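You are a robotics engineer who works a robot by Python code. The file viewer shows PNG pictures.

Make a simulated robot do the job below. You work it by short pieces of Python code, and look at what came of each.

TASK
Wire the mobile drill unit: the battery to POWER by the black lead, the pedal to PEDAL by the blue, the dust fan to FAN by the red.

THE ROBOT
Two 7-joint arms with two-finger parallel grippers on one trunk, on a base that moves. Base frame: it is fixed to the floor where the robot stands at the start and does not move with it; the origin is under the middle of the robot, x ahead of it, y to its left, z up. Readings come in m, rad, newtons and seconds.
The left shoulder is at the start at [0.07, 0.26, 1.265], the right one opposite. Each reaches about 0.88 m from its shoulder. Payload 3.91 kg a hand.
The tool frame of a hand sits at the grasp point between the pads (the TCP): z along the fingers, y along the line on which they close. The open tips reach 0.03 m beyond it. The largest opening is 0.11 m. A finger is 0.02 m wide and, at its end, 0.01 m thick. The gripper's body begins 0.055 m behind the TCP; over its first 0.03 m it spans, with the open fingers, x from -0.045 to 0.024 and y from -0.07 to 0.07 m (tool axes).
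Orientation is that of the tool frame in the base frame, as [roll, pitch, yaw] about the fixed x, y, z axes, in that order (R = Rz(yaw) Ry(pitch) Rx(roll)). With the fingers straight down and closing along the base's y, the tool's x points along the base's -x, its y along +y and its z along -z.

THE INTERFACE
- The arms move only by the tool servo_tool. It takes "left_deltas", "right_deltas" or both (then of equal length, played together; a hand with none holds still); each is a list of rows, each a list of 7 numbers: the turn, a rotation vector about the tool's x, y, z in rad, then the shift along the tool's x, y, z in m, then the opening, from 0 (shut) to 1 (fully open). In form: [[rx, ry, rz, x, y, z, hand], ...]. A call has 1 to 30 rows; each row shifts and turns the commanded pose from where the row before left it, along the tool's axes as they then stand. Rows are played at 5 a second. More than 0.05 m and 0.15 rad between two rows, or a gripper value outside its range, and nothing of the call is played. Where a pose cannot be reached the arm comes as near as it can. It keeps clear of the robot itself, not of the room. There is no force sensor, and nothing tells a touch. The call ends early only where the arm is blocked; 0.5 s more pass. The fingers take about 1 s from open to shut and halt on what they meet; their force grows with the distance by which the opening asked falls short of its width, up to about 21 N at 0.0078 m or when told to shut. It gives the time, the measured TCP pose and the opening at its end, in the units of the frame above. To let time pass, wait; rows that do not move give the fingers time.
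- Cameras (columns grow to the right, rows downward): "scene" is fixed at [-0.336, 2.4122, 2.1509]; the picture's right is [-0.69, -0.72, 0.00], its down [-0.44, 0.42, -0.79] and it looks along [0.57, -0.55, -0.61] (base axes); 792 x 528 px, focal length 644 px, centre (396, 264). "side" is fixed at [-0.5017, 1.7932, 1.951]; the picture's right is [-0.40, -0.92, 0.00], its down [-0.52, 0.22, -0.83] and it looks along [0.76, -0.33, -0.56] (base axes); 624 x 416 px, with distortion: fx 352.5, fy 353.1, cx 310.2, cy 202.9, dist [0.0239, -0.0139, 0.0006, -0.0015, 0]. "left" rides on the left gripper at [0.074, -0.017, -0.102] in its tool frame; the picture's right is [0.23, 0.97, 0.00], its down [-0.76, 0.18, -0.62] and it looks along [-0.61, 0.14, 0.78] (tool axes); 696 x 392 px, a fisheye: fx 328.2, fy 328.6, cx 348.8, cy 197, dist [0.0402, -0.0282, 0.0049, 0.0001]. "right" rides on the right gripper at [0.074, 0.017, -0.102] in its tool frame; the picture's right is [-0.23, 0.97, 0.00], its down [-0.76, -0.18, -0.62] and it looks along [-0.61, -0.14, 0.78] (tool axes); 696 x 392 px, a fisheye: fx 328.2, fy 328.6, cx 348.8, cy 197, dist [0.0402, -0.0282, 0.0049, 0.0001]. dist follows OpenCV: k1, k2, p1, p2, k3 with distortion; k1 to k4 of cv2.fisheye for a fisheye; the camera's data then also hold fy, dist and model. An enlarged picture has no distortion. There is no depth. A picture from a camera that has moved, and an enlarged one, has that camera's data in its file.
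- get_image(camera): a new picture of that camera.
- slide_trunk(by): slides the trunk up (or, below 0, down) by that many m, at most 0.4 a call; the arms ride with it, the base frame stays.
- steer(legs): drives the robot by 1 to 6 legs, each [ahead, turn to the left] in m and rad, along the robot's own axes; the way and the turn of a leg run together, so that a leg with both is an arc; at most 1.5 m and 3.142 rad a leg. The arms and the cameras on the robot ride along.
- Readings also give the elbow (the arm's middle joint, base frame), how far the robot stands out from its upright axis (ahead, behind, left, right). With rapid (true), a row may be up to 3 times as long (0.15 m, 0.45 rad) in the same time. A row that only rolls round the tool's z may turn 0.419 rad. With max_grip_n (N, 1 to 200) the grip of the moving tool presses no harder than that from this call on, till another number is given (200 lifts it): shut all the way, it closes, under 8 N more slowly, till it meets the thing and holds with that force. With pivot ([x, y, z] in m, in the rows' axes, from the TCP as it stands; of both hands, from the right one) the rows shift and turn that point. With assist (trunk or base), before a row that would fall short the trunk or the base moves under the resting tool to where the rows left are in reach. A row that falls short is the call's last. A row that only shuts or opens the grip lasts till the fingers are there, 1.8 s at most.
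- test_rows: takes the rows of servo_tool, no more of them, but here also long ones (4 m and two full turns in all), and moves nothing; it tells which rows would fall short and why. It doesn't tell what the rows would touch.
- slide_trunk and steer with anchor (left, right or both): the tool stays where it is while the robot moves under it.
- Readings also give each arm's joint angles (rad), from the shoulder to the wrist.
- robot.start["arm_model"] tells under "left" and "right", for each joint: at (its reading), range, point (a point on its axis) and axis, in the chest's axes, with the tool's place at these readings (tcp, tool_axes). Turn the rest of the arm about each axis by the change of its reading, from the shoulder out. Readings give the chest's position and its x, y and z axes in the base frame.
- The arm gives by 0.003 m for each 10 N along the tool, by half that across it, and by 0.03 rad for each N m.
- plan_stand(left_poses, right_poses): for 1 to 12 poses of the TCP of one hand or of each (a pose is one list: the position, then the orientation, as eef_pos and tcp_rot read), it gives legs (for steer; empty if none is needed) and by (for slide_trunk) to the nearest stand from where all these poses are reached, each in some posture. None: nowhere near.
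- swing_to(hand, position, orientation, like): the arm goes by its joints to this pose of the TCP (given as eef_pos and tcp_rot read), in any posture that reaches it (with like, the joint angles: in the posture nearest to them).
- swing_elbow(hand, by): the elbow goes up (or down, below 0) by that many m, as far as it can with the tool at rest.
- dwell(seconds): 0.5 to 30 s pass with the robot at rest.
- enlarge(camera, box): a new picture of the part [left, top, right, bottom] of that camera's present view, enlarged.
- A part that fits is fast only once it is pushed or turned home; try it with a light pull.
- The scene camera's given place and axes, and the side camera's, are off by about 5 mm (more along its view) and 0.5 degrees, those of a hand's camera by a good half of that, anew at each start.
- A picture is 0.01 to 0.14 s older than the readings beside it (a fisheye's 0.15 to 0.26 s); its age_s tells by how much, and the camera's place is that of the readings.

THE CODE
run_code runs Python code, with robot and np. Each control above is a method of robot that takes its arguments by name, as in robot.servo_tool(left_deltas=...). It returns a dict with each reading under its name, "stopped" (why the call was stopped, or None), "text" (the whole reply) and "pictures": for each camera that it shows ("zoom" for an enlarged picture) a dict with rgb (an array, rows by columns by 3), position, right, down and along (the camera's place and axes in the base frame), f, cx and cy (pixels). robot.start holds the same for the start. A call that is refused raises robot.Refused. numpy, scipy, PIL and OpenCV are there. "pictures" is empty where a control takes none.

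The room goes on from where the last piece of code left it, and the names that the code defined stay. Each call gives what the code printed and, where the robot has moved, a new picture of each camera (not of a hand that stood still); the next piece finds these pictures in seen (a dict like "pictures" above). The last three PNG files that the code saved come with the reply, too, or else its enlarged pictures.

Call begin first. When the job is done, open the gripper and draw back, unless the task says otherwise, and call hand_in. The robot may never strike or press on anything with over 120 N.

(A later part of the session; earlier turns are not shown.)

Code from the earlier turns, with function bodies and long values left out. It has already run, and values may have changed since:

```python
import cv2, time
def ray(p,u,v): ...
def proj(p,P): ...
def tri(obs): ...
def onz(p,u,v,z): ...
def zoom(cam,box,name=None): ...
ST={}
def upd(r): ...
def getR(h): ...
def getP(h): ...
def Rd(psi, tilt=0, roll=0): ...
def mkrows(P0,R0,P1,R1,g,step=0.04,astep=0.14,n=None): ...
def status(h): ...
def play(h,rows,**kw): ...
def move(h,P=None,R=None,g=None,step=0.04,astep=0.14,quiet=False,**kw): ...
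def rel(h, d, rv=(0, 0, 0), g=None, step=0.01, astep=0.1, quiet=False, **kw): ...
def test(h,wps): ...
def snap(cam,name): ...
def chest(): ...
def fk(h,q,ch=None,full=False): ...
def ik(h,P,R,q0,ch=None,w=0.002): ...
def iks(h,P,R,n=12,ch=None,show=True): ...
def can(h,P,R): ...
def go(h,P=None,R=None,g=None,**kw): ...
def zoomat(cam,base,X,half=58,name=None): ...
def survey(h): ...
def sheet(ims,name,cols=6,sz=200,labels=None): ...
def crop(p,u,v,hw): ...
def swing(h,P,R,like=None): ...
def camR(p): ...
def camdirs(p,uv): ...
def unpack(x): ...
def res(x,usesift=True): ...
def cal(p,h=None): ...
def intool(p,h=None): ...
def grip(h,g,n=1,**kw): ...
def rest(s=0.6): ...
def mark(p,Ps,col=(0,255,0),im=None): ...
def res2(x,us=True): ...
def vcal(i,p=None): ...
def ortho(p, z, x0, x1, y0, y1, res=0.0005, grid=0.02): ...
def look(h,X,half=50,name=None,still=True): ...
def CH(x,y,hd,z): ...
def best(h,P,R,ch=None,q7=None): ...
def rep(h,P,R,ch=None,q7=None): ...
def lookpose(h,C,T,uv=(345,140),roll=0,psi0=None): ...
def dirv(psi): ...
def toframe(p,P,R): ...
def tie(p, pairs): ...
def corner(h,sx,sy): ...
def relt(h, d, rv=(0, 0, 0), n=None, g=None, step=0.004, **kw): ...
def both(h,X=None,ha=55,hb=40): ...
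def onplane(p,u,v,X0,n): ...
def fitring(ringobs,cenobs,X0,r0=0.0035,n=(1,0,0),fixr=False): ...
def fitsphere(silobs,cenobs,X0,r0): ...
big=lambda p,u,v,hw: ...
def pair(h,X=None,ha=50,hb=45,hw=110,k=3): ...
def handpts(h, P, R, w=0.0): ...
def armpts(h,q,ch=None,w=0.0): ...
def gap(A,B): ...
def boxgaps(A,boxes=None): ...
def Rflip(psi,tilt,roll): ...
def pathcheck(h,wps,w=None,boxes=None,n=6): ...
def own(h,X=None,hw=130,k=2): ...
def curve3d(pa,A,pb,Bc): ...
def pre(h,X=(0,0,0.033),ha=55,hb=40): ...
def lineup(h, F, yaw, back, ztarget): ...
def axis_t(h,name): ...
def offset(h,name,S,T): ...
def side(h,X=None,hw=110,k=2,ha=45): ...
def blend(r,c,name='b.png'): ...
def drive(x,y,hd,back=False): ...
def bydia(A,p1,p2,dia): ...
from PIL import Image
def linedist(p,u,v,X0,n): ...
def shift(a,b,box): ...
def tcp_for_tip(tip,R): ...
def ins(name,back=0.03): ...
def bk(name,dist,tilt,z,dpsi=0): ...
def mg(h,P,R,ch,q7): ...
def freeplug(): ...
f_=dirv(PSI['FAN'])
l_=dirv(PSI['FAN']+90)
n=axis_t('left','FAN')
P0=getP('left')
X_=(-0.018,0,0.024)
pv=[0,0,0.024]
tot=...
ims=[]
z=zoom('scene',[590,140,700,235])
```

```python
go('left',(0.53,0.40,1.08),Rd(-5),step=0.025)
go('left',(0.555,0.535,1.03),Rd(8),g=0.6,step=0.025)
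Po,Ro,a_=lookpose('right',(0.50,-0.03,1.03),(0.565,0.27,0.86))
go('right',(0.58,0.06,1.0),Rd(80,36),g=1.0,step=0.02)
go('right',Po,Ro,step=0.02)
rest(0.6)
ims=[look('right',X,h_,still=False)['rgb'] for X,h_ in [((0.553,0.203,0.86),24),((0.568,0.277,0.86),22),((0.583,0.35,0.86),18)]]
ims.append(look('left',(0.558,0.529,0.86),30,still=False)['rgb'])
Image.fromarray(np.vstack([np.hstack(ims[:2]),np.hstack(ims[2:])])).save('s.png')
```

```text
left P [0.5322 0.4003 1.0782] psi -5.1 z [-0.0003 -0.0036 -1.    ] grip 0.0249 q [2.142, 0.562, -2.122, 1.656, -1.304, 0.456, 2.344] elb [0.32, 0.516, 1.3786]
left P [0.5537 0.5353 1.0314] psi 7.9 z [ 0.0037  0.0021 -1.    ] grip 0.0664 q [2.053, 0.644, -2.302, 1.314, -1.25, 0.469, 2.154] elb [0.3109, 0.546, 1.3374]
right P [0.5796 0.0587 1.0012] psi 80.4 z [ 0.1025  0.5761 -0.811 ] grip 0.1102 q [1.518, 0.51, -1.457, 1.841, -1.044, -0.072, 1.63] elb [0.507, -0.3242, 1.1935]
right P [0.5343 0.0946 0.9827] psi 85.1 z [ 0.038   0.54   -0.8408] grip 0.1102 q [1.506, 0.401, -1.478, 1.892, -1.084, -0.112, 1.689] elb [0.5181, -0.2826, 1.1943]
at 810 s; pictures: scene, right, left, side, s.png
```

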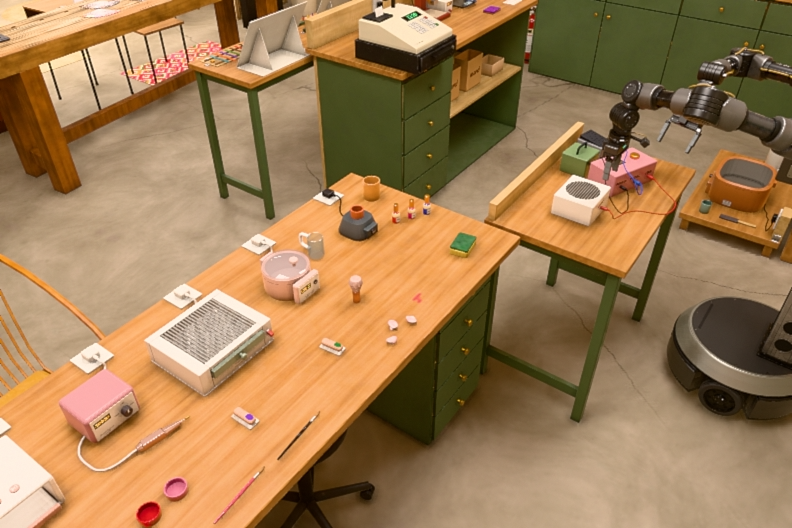

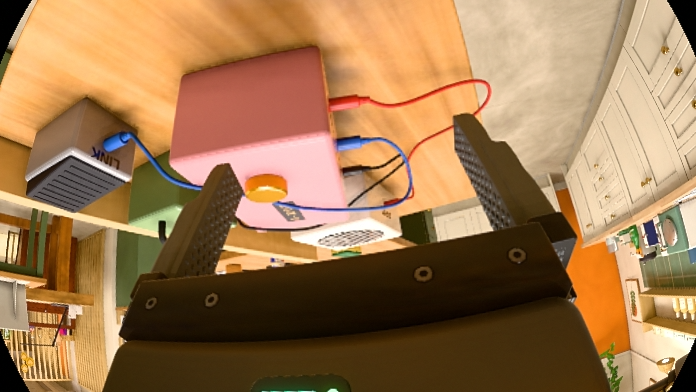

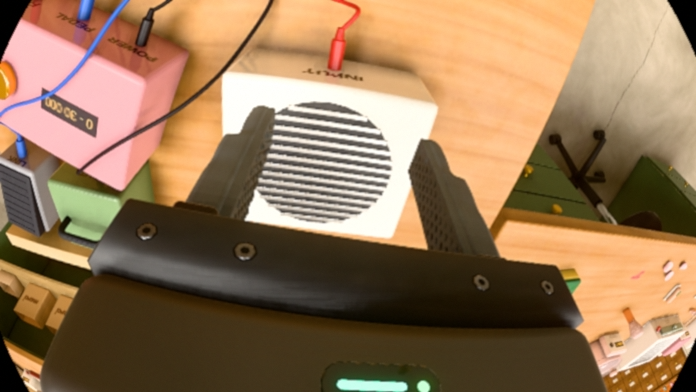

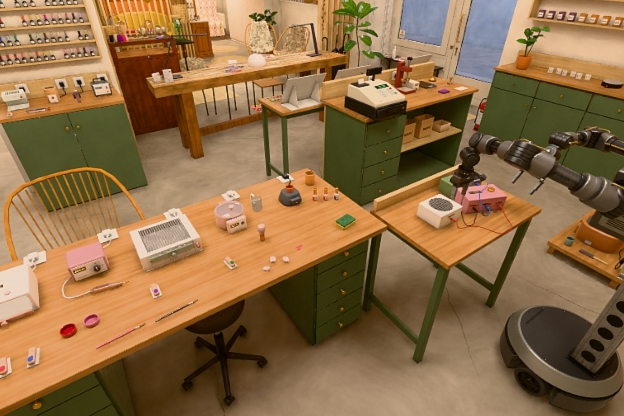

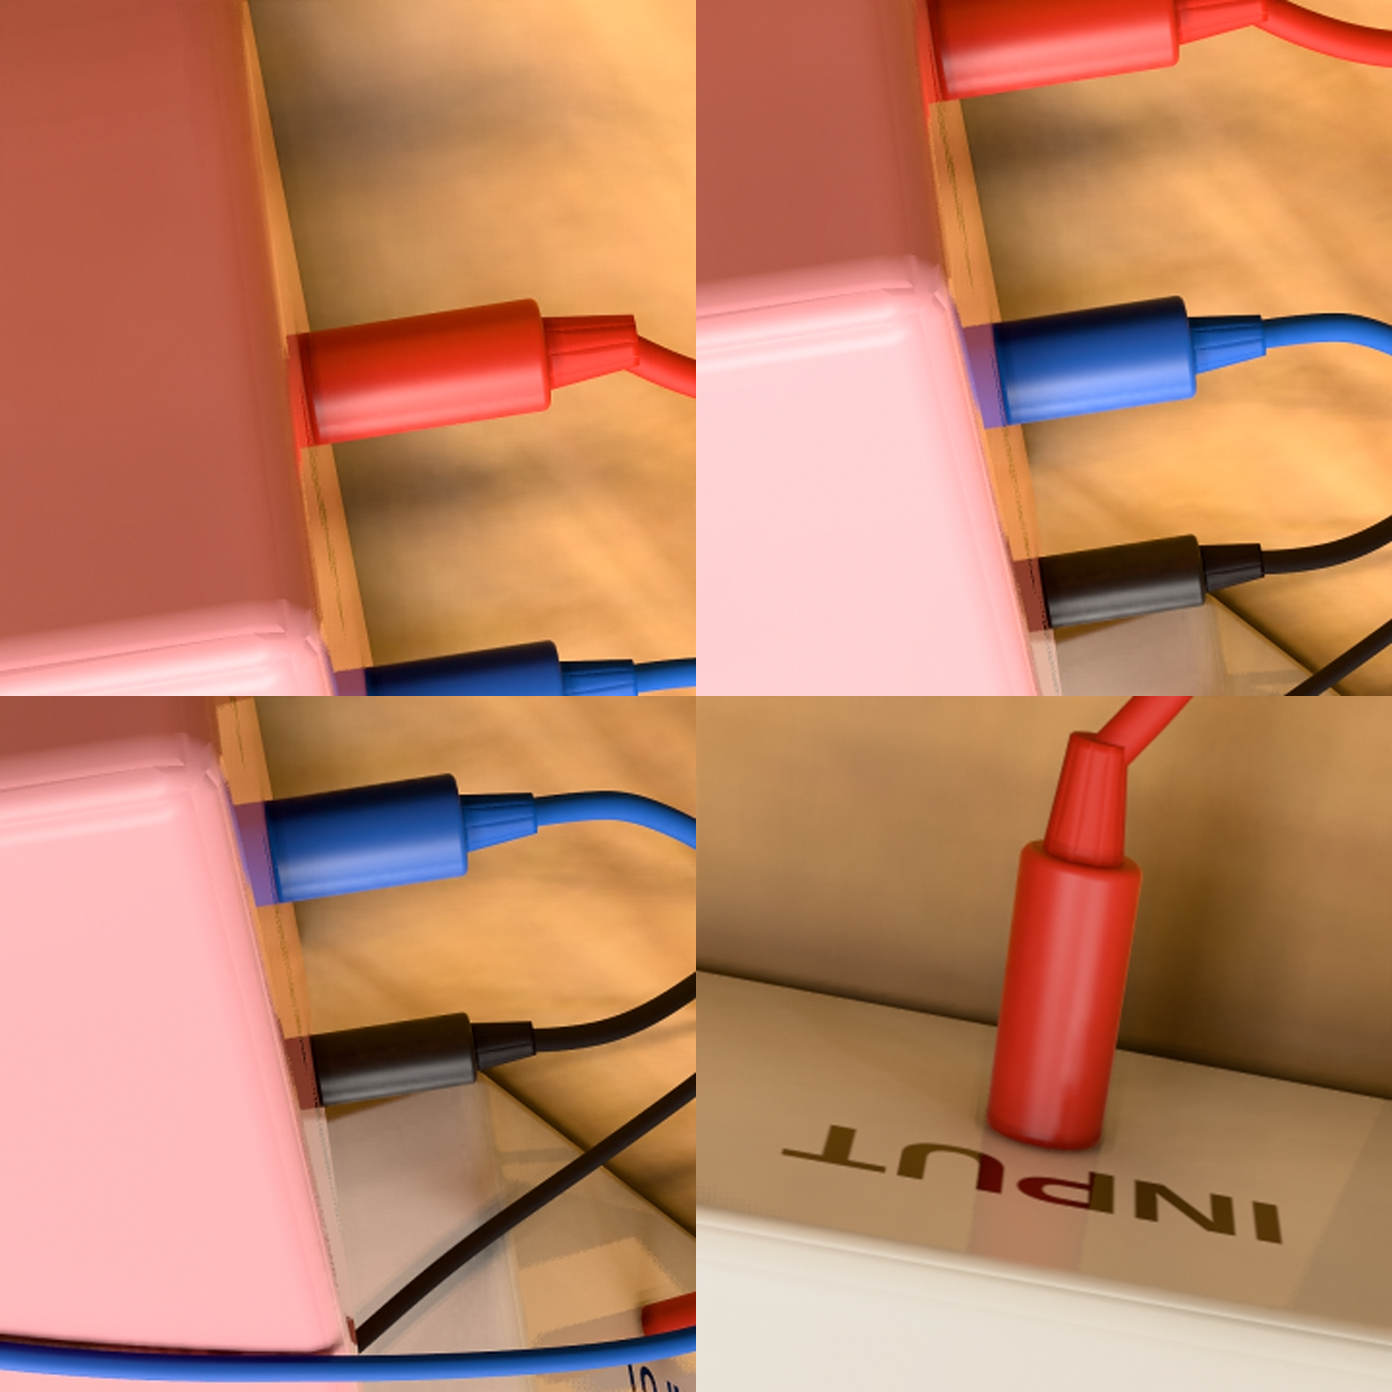

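```python
go('left',(0.48,0.45,1.12),Rd(-10),g=1.0,step=0.025)
P,R,a_=lookpose('right',(0.745,-0.09,1.03),(0.765,0.2,0.865));print(P,a_)
go('right',(0.62,0.04,1.02),Rd(88,34),step=0.02)
if go('right',P,R,step=0.02):
    rest(0.6)
    a=look('right',(0.772,0.145,0.860),26,still=False);b=look('right',(0.745,0.291,0.861),20,still=False)
    Image.fromarray(np.hstack([a['rgb'],b['rgb']])).save('s.png')
```

```text
left P [0.4788 0.4512 1.1203] psi -9.8 z [-0.0014 -0.0024 -1.    ] grip 0.11 q [2.335, 0.691, -2.232, 1.787, -1.328, 0.525, 2.206] elb [0.2551, 0.5484, 1.4091]
[0.7591 0.0362 0.9826] [93.6422 32.187 ]
right P [0.619  0.041  1.0203] psi 88.4 z [ 0.0258  0.5583 -0.8292] grip 0.1102 q [1.573, 0.501, -1.457, 1.637, -1.105, 0.134, 1.37] elb [0.5085, -0.3189, 1.2176]
right P [0.759  0.0356 0.9819] psi 93.4 z [-0.0394  0.5315 -0.8462] grip 0.1102 q [1.641, 0.084, -1.937, 0.527, -1.044, 0.799, 0.777] elb [0.5172, -0.1647, 1.226]
at 817 s; pictures: scene, right, left, side, s.png
```

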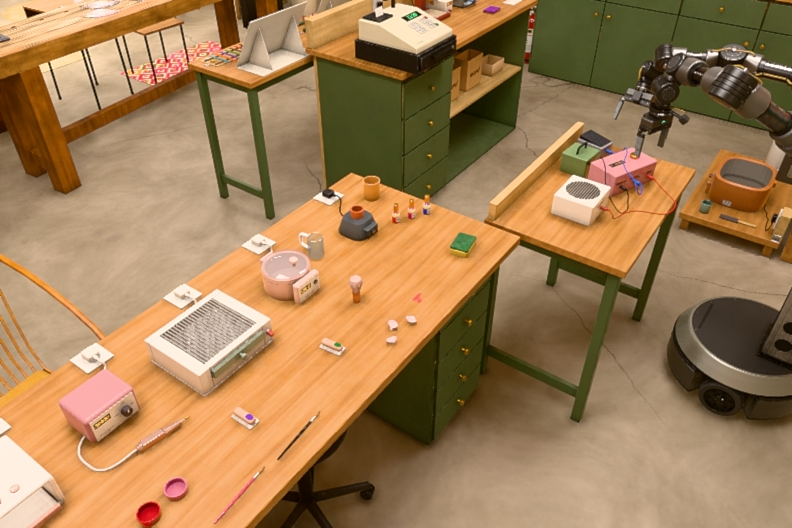

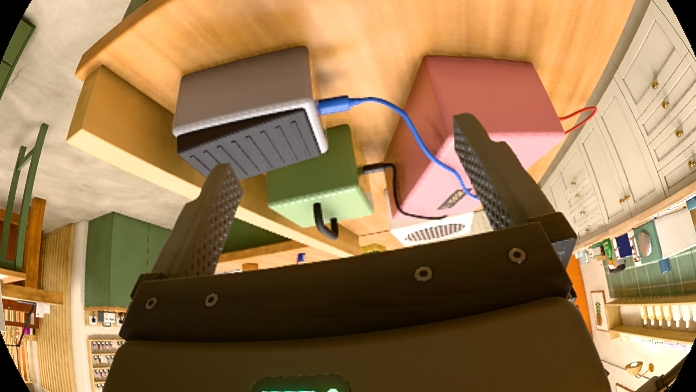

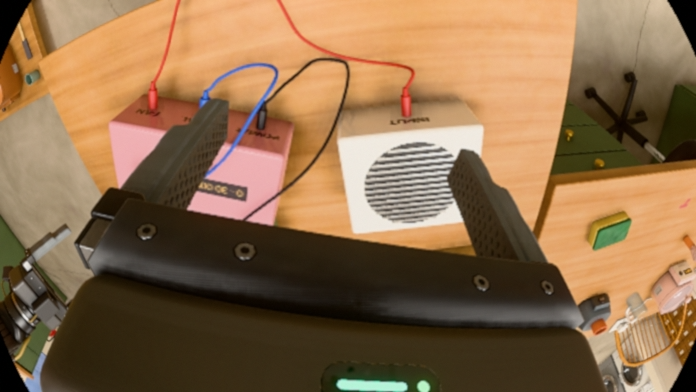

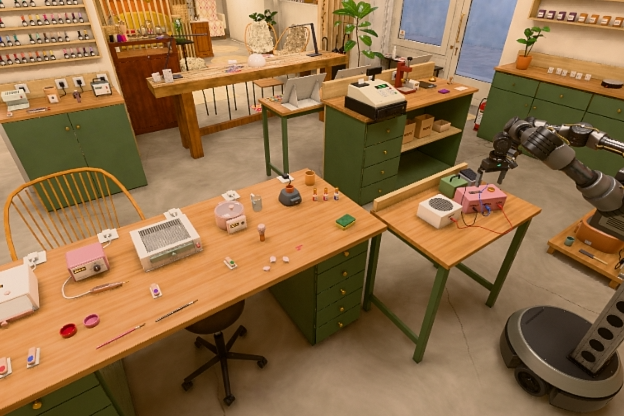

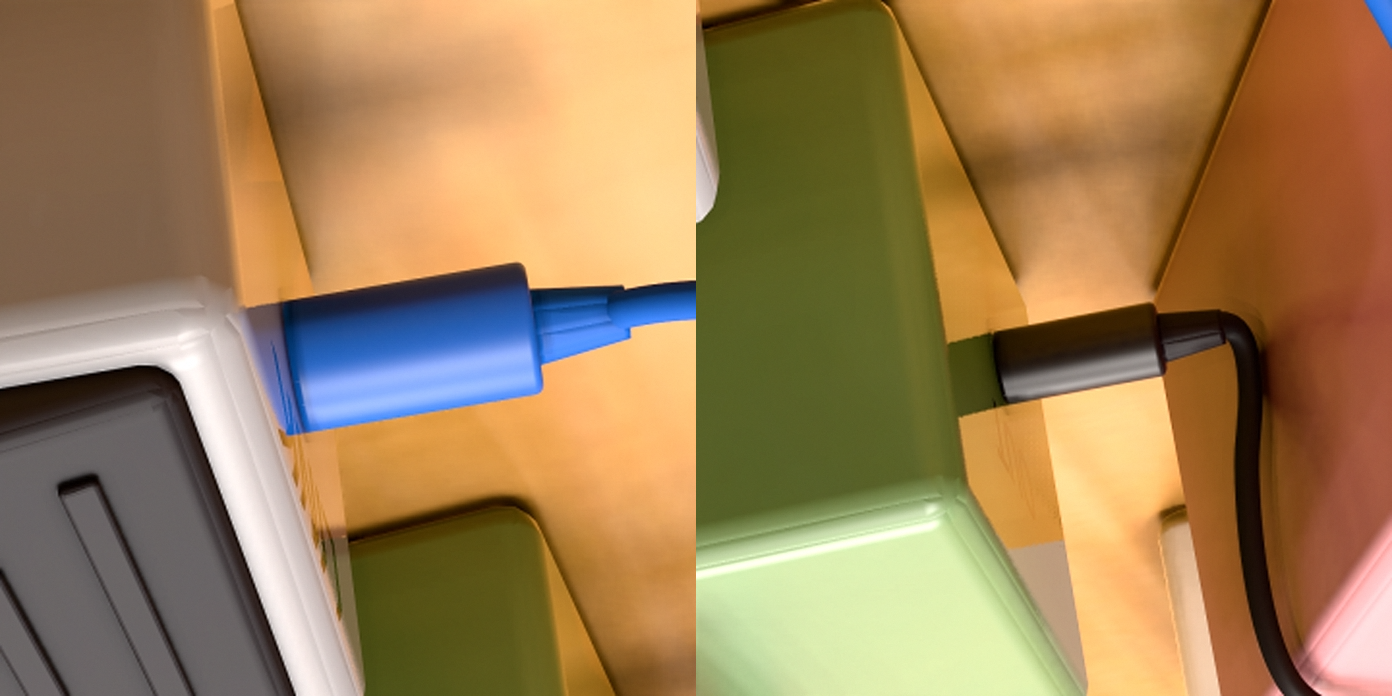

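```python
go('right',(0.52,-0.16,1.13),Rd(80,25),g=1.0,step=0.03)
go('left',(0.46,0.45,1.16),Rd(-15),g=1.0,step=0.03)
r=upd(robot.steer(legs=[[-0.12,0]]));print(r['stopped'],ST['robot x, y, heading'])
rest(4);status('left');status('right')
s0=robot.start['pictures']['scene'];s1=robot.get_image(camera='scene')['pictures']['scene']
g=lambda p:cv2.cvtColor(p['rgb'],cv2.COLOR_RGB2GRAY)
bl=np.dstack([g(s0),g(s1),g(s1)])
Image.fromarray(np.hstack([bl,cv2.resize(bl[115:247,530:728],(792,528),interpolation=cv2.INTER_CUBIC)])).save('b.png')
z=zoom('scene',[540,120,710,235]);Image.fromarray(z['rgb']).save('ov.png')
```

```text
right P [ 0.5203 -0.1603  1.1279] psi 79.8 z [ 0.0735  0.4168 -0.906 ] grip 0.1102 q [2.026, 0.991, -1.581, 2.171, -1.267, 0.412, 1.674] elb [0.3953, -0.4834, 1.3125]
left P [0.4593 0.4495 1.1608] psi -14.9 z [ 0.0079  0.0026 -1.    ] grip 0.11 q [2.478, 0.679, -2.304, 1.831, -1.318, 0.613, 2.124] elb [0.2308, 0.5403, 1.4414]
None [-0.0861, 0.0064, 0.159]
left P [0.3419 0.4316 1.1593] psi -15.0 z [ 0.0048  0.0024 -1.    ] grip 0.11 q [2.478, 0.677, -2.304, 1.829, -1.321, 0.616, 2.122] elb [0.1133, 0.5185, 1.44]
right P [ 0.401  -0.1801  1.1288] psi 79.8 z [ 0.0726  0.4179 -0.9056] grip 0.1102 q [2.028, 0.991, -1.58, 2.169, -1.269, 0.415, 1.674] elb [0.2792, -0.5046, 1.3131]
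at 826 s; pictures: scene, right, left, side, b.png, ov.png
```

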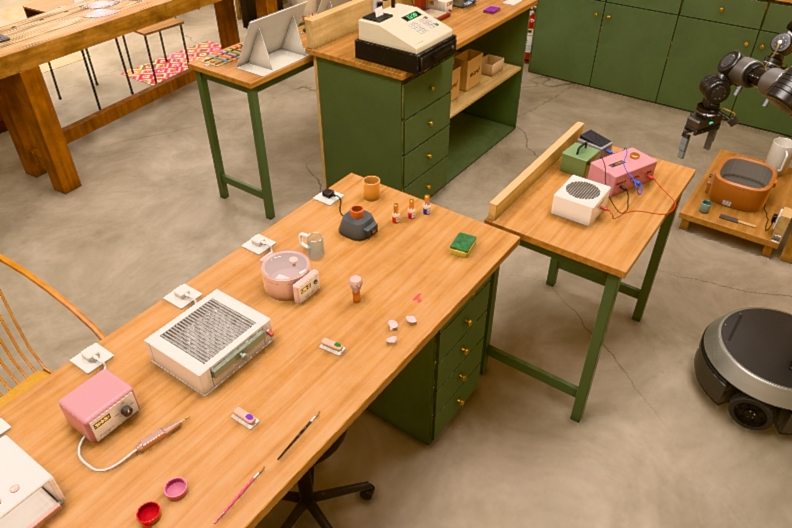

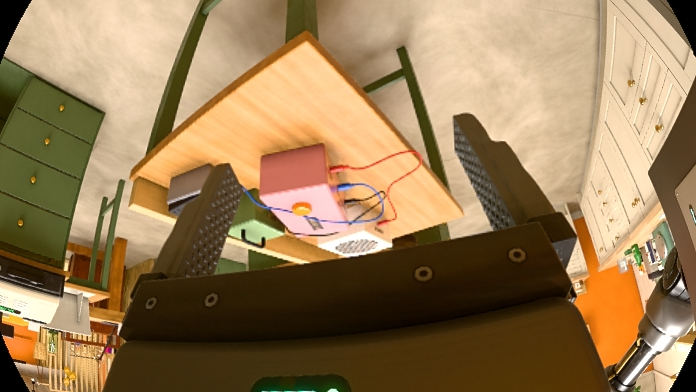

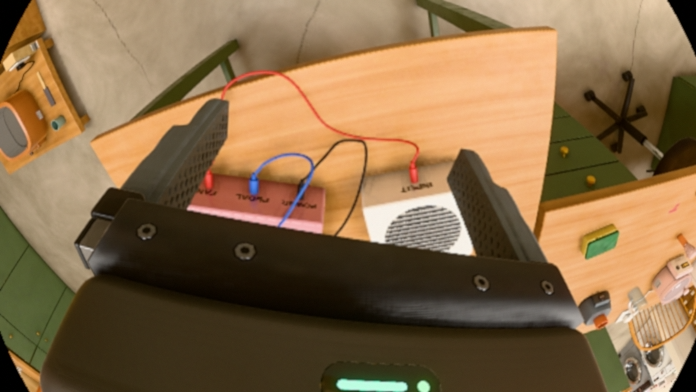

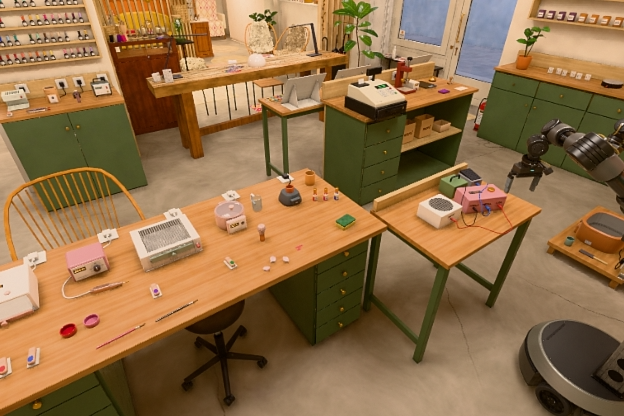

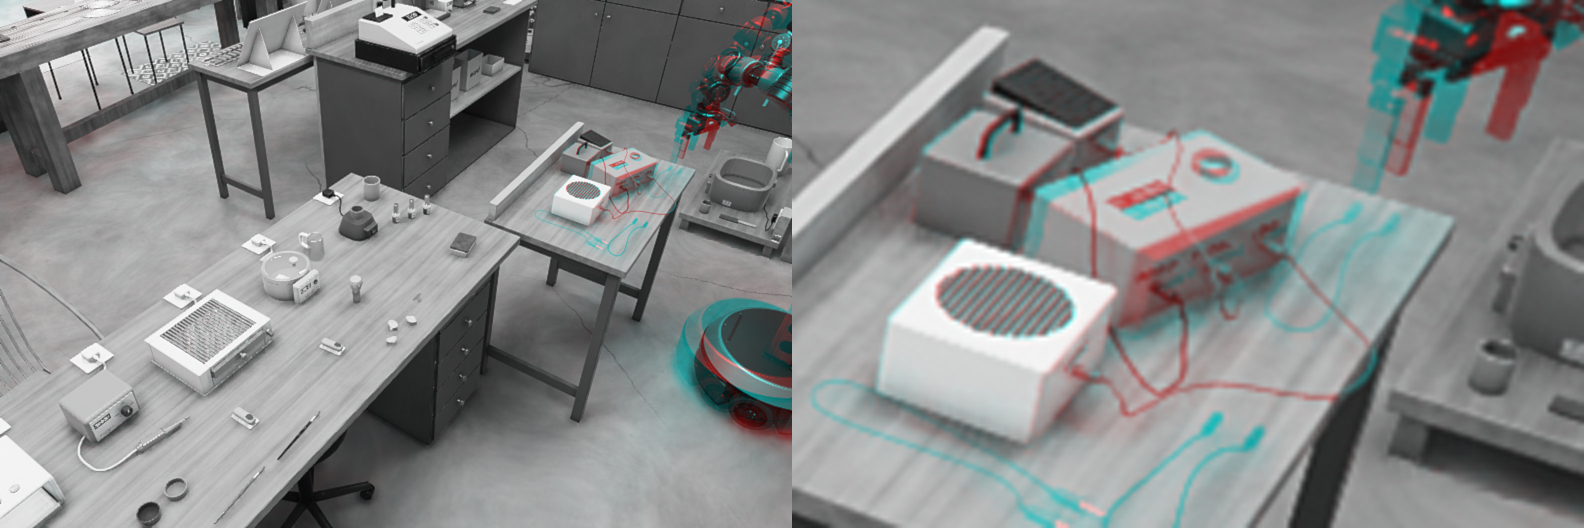

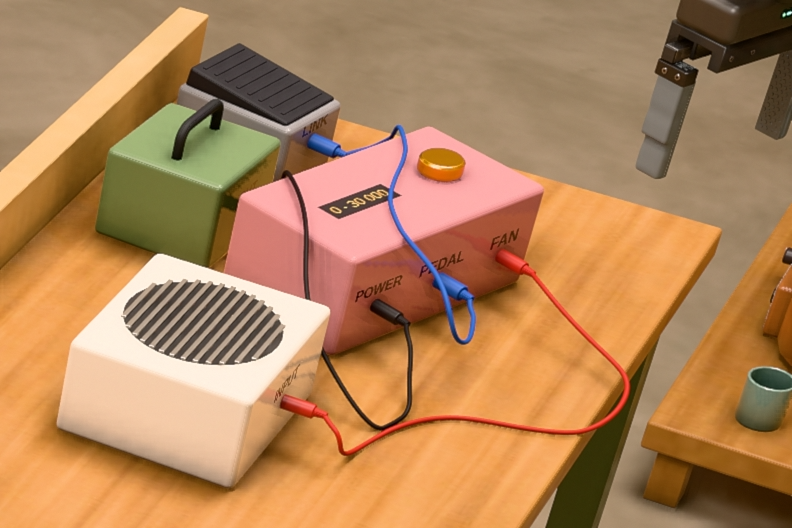

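Request:
hand_in()

```text
Handed in.
```

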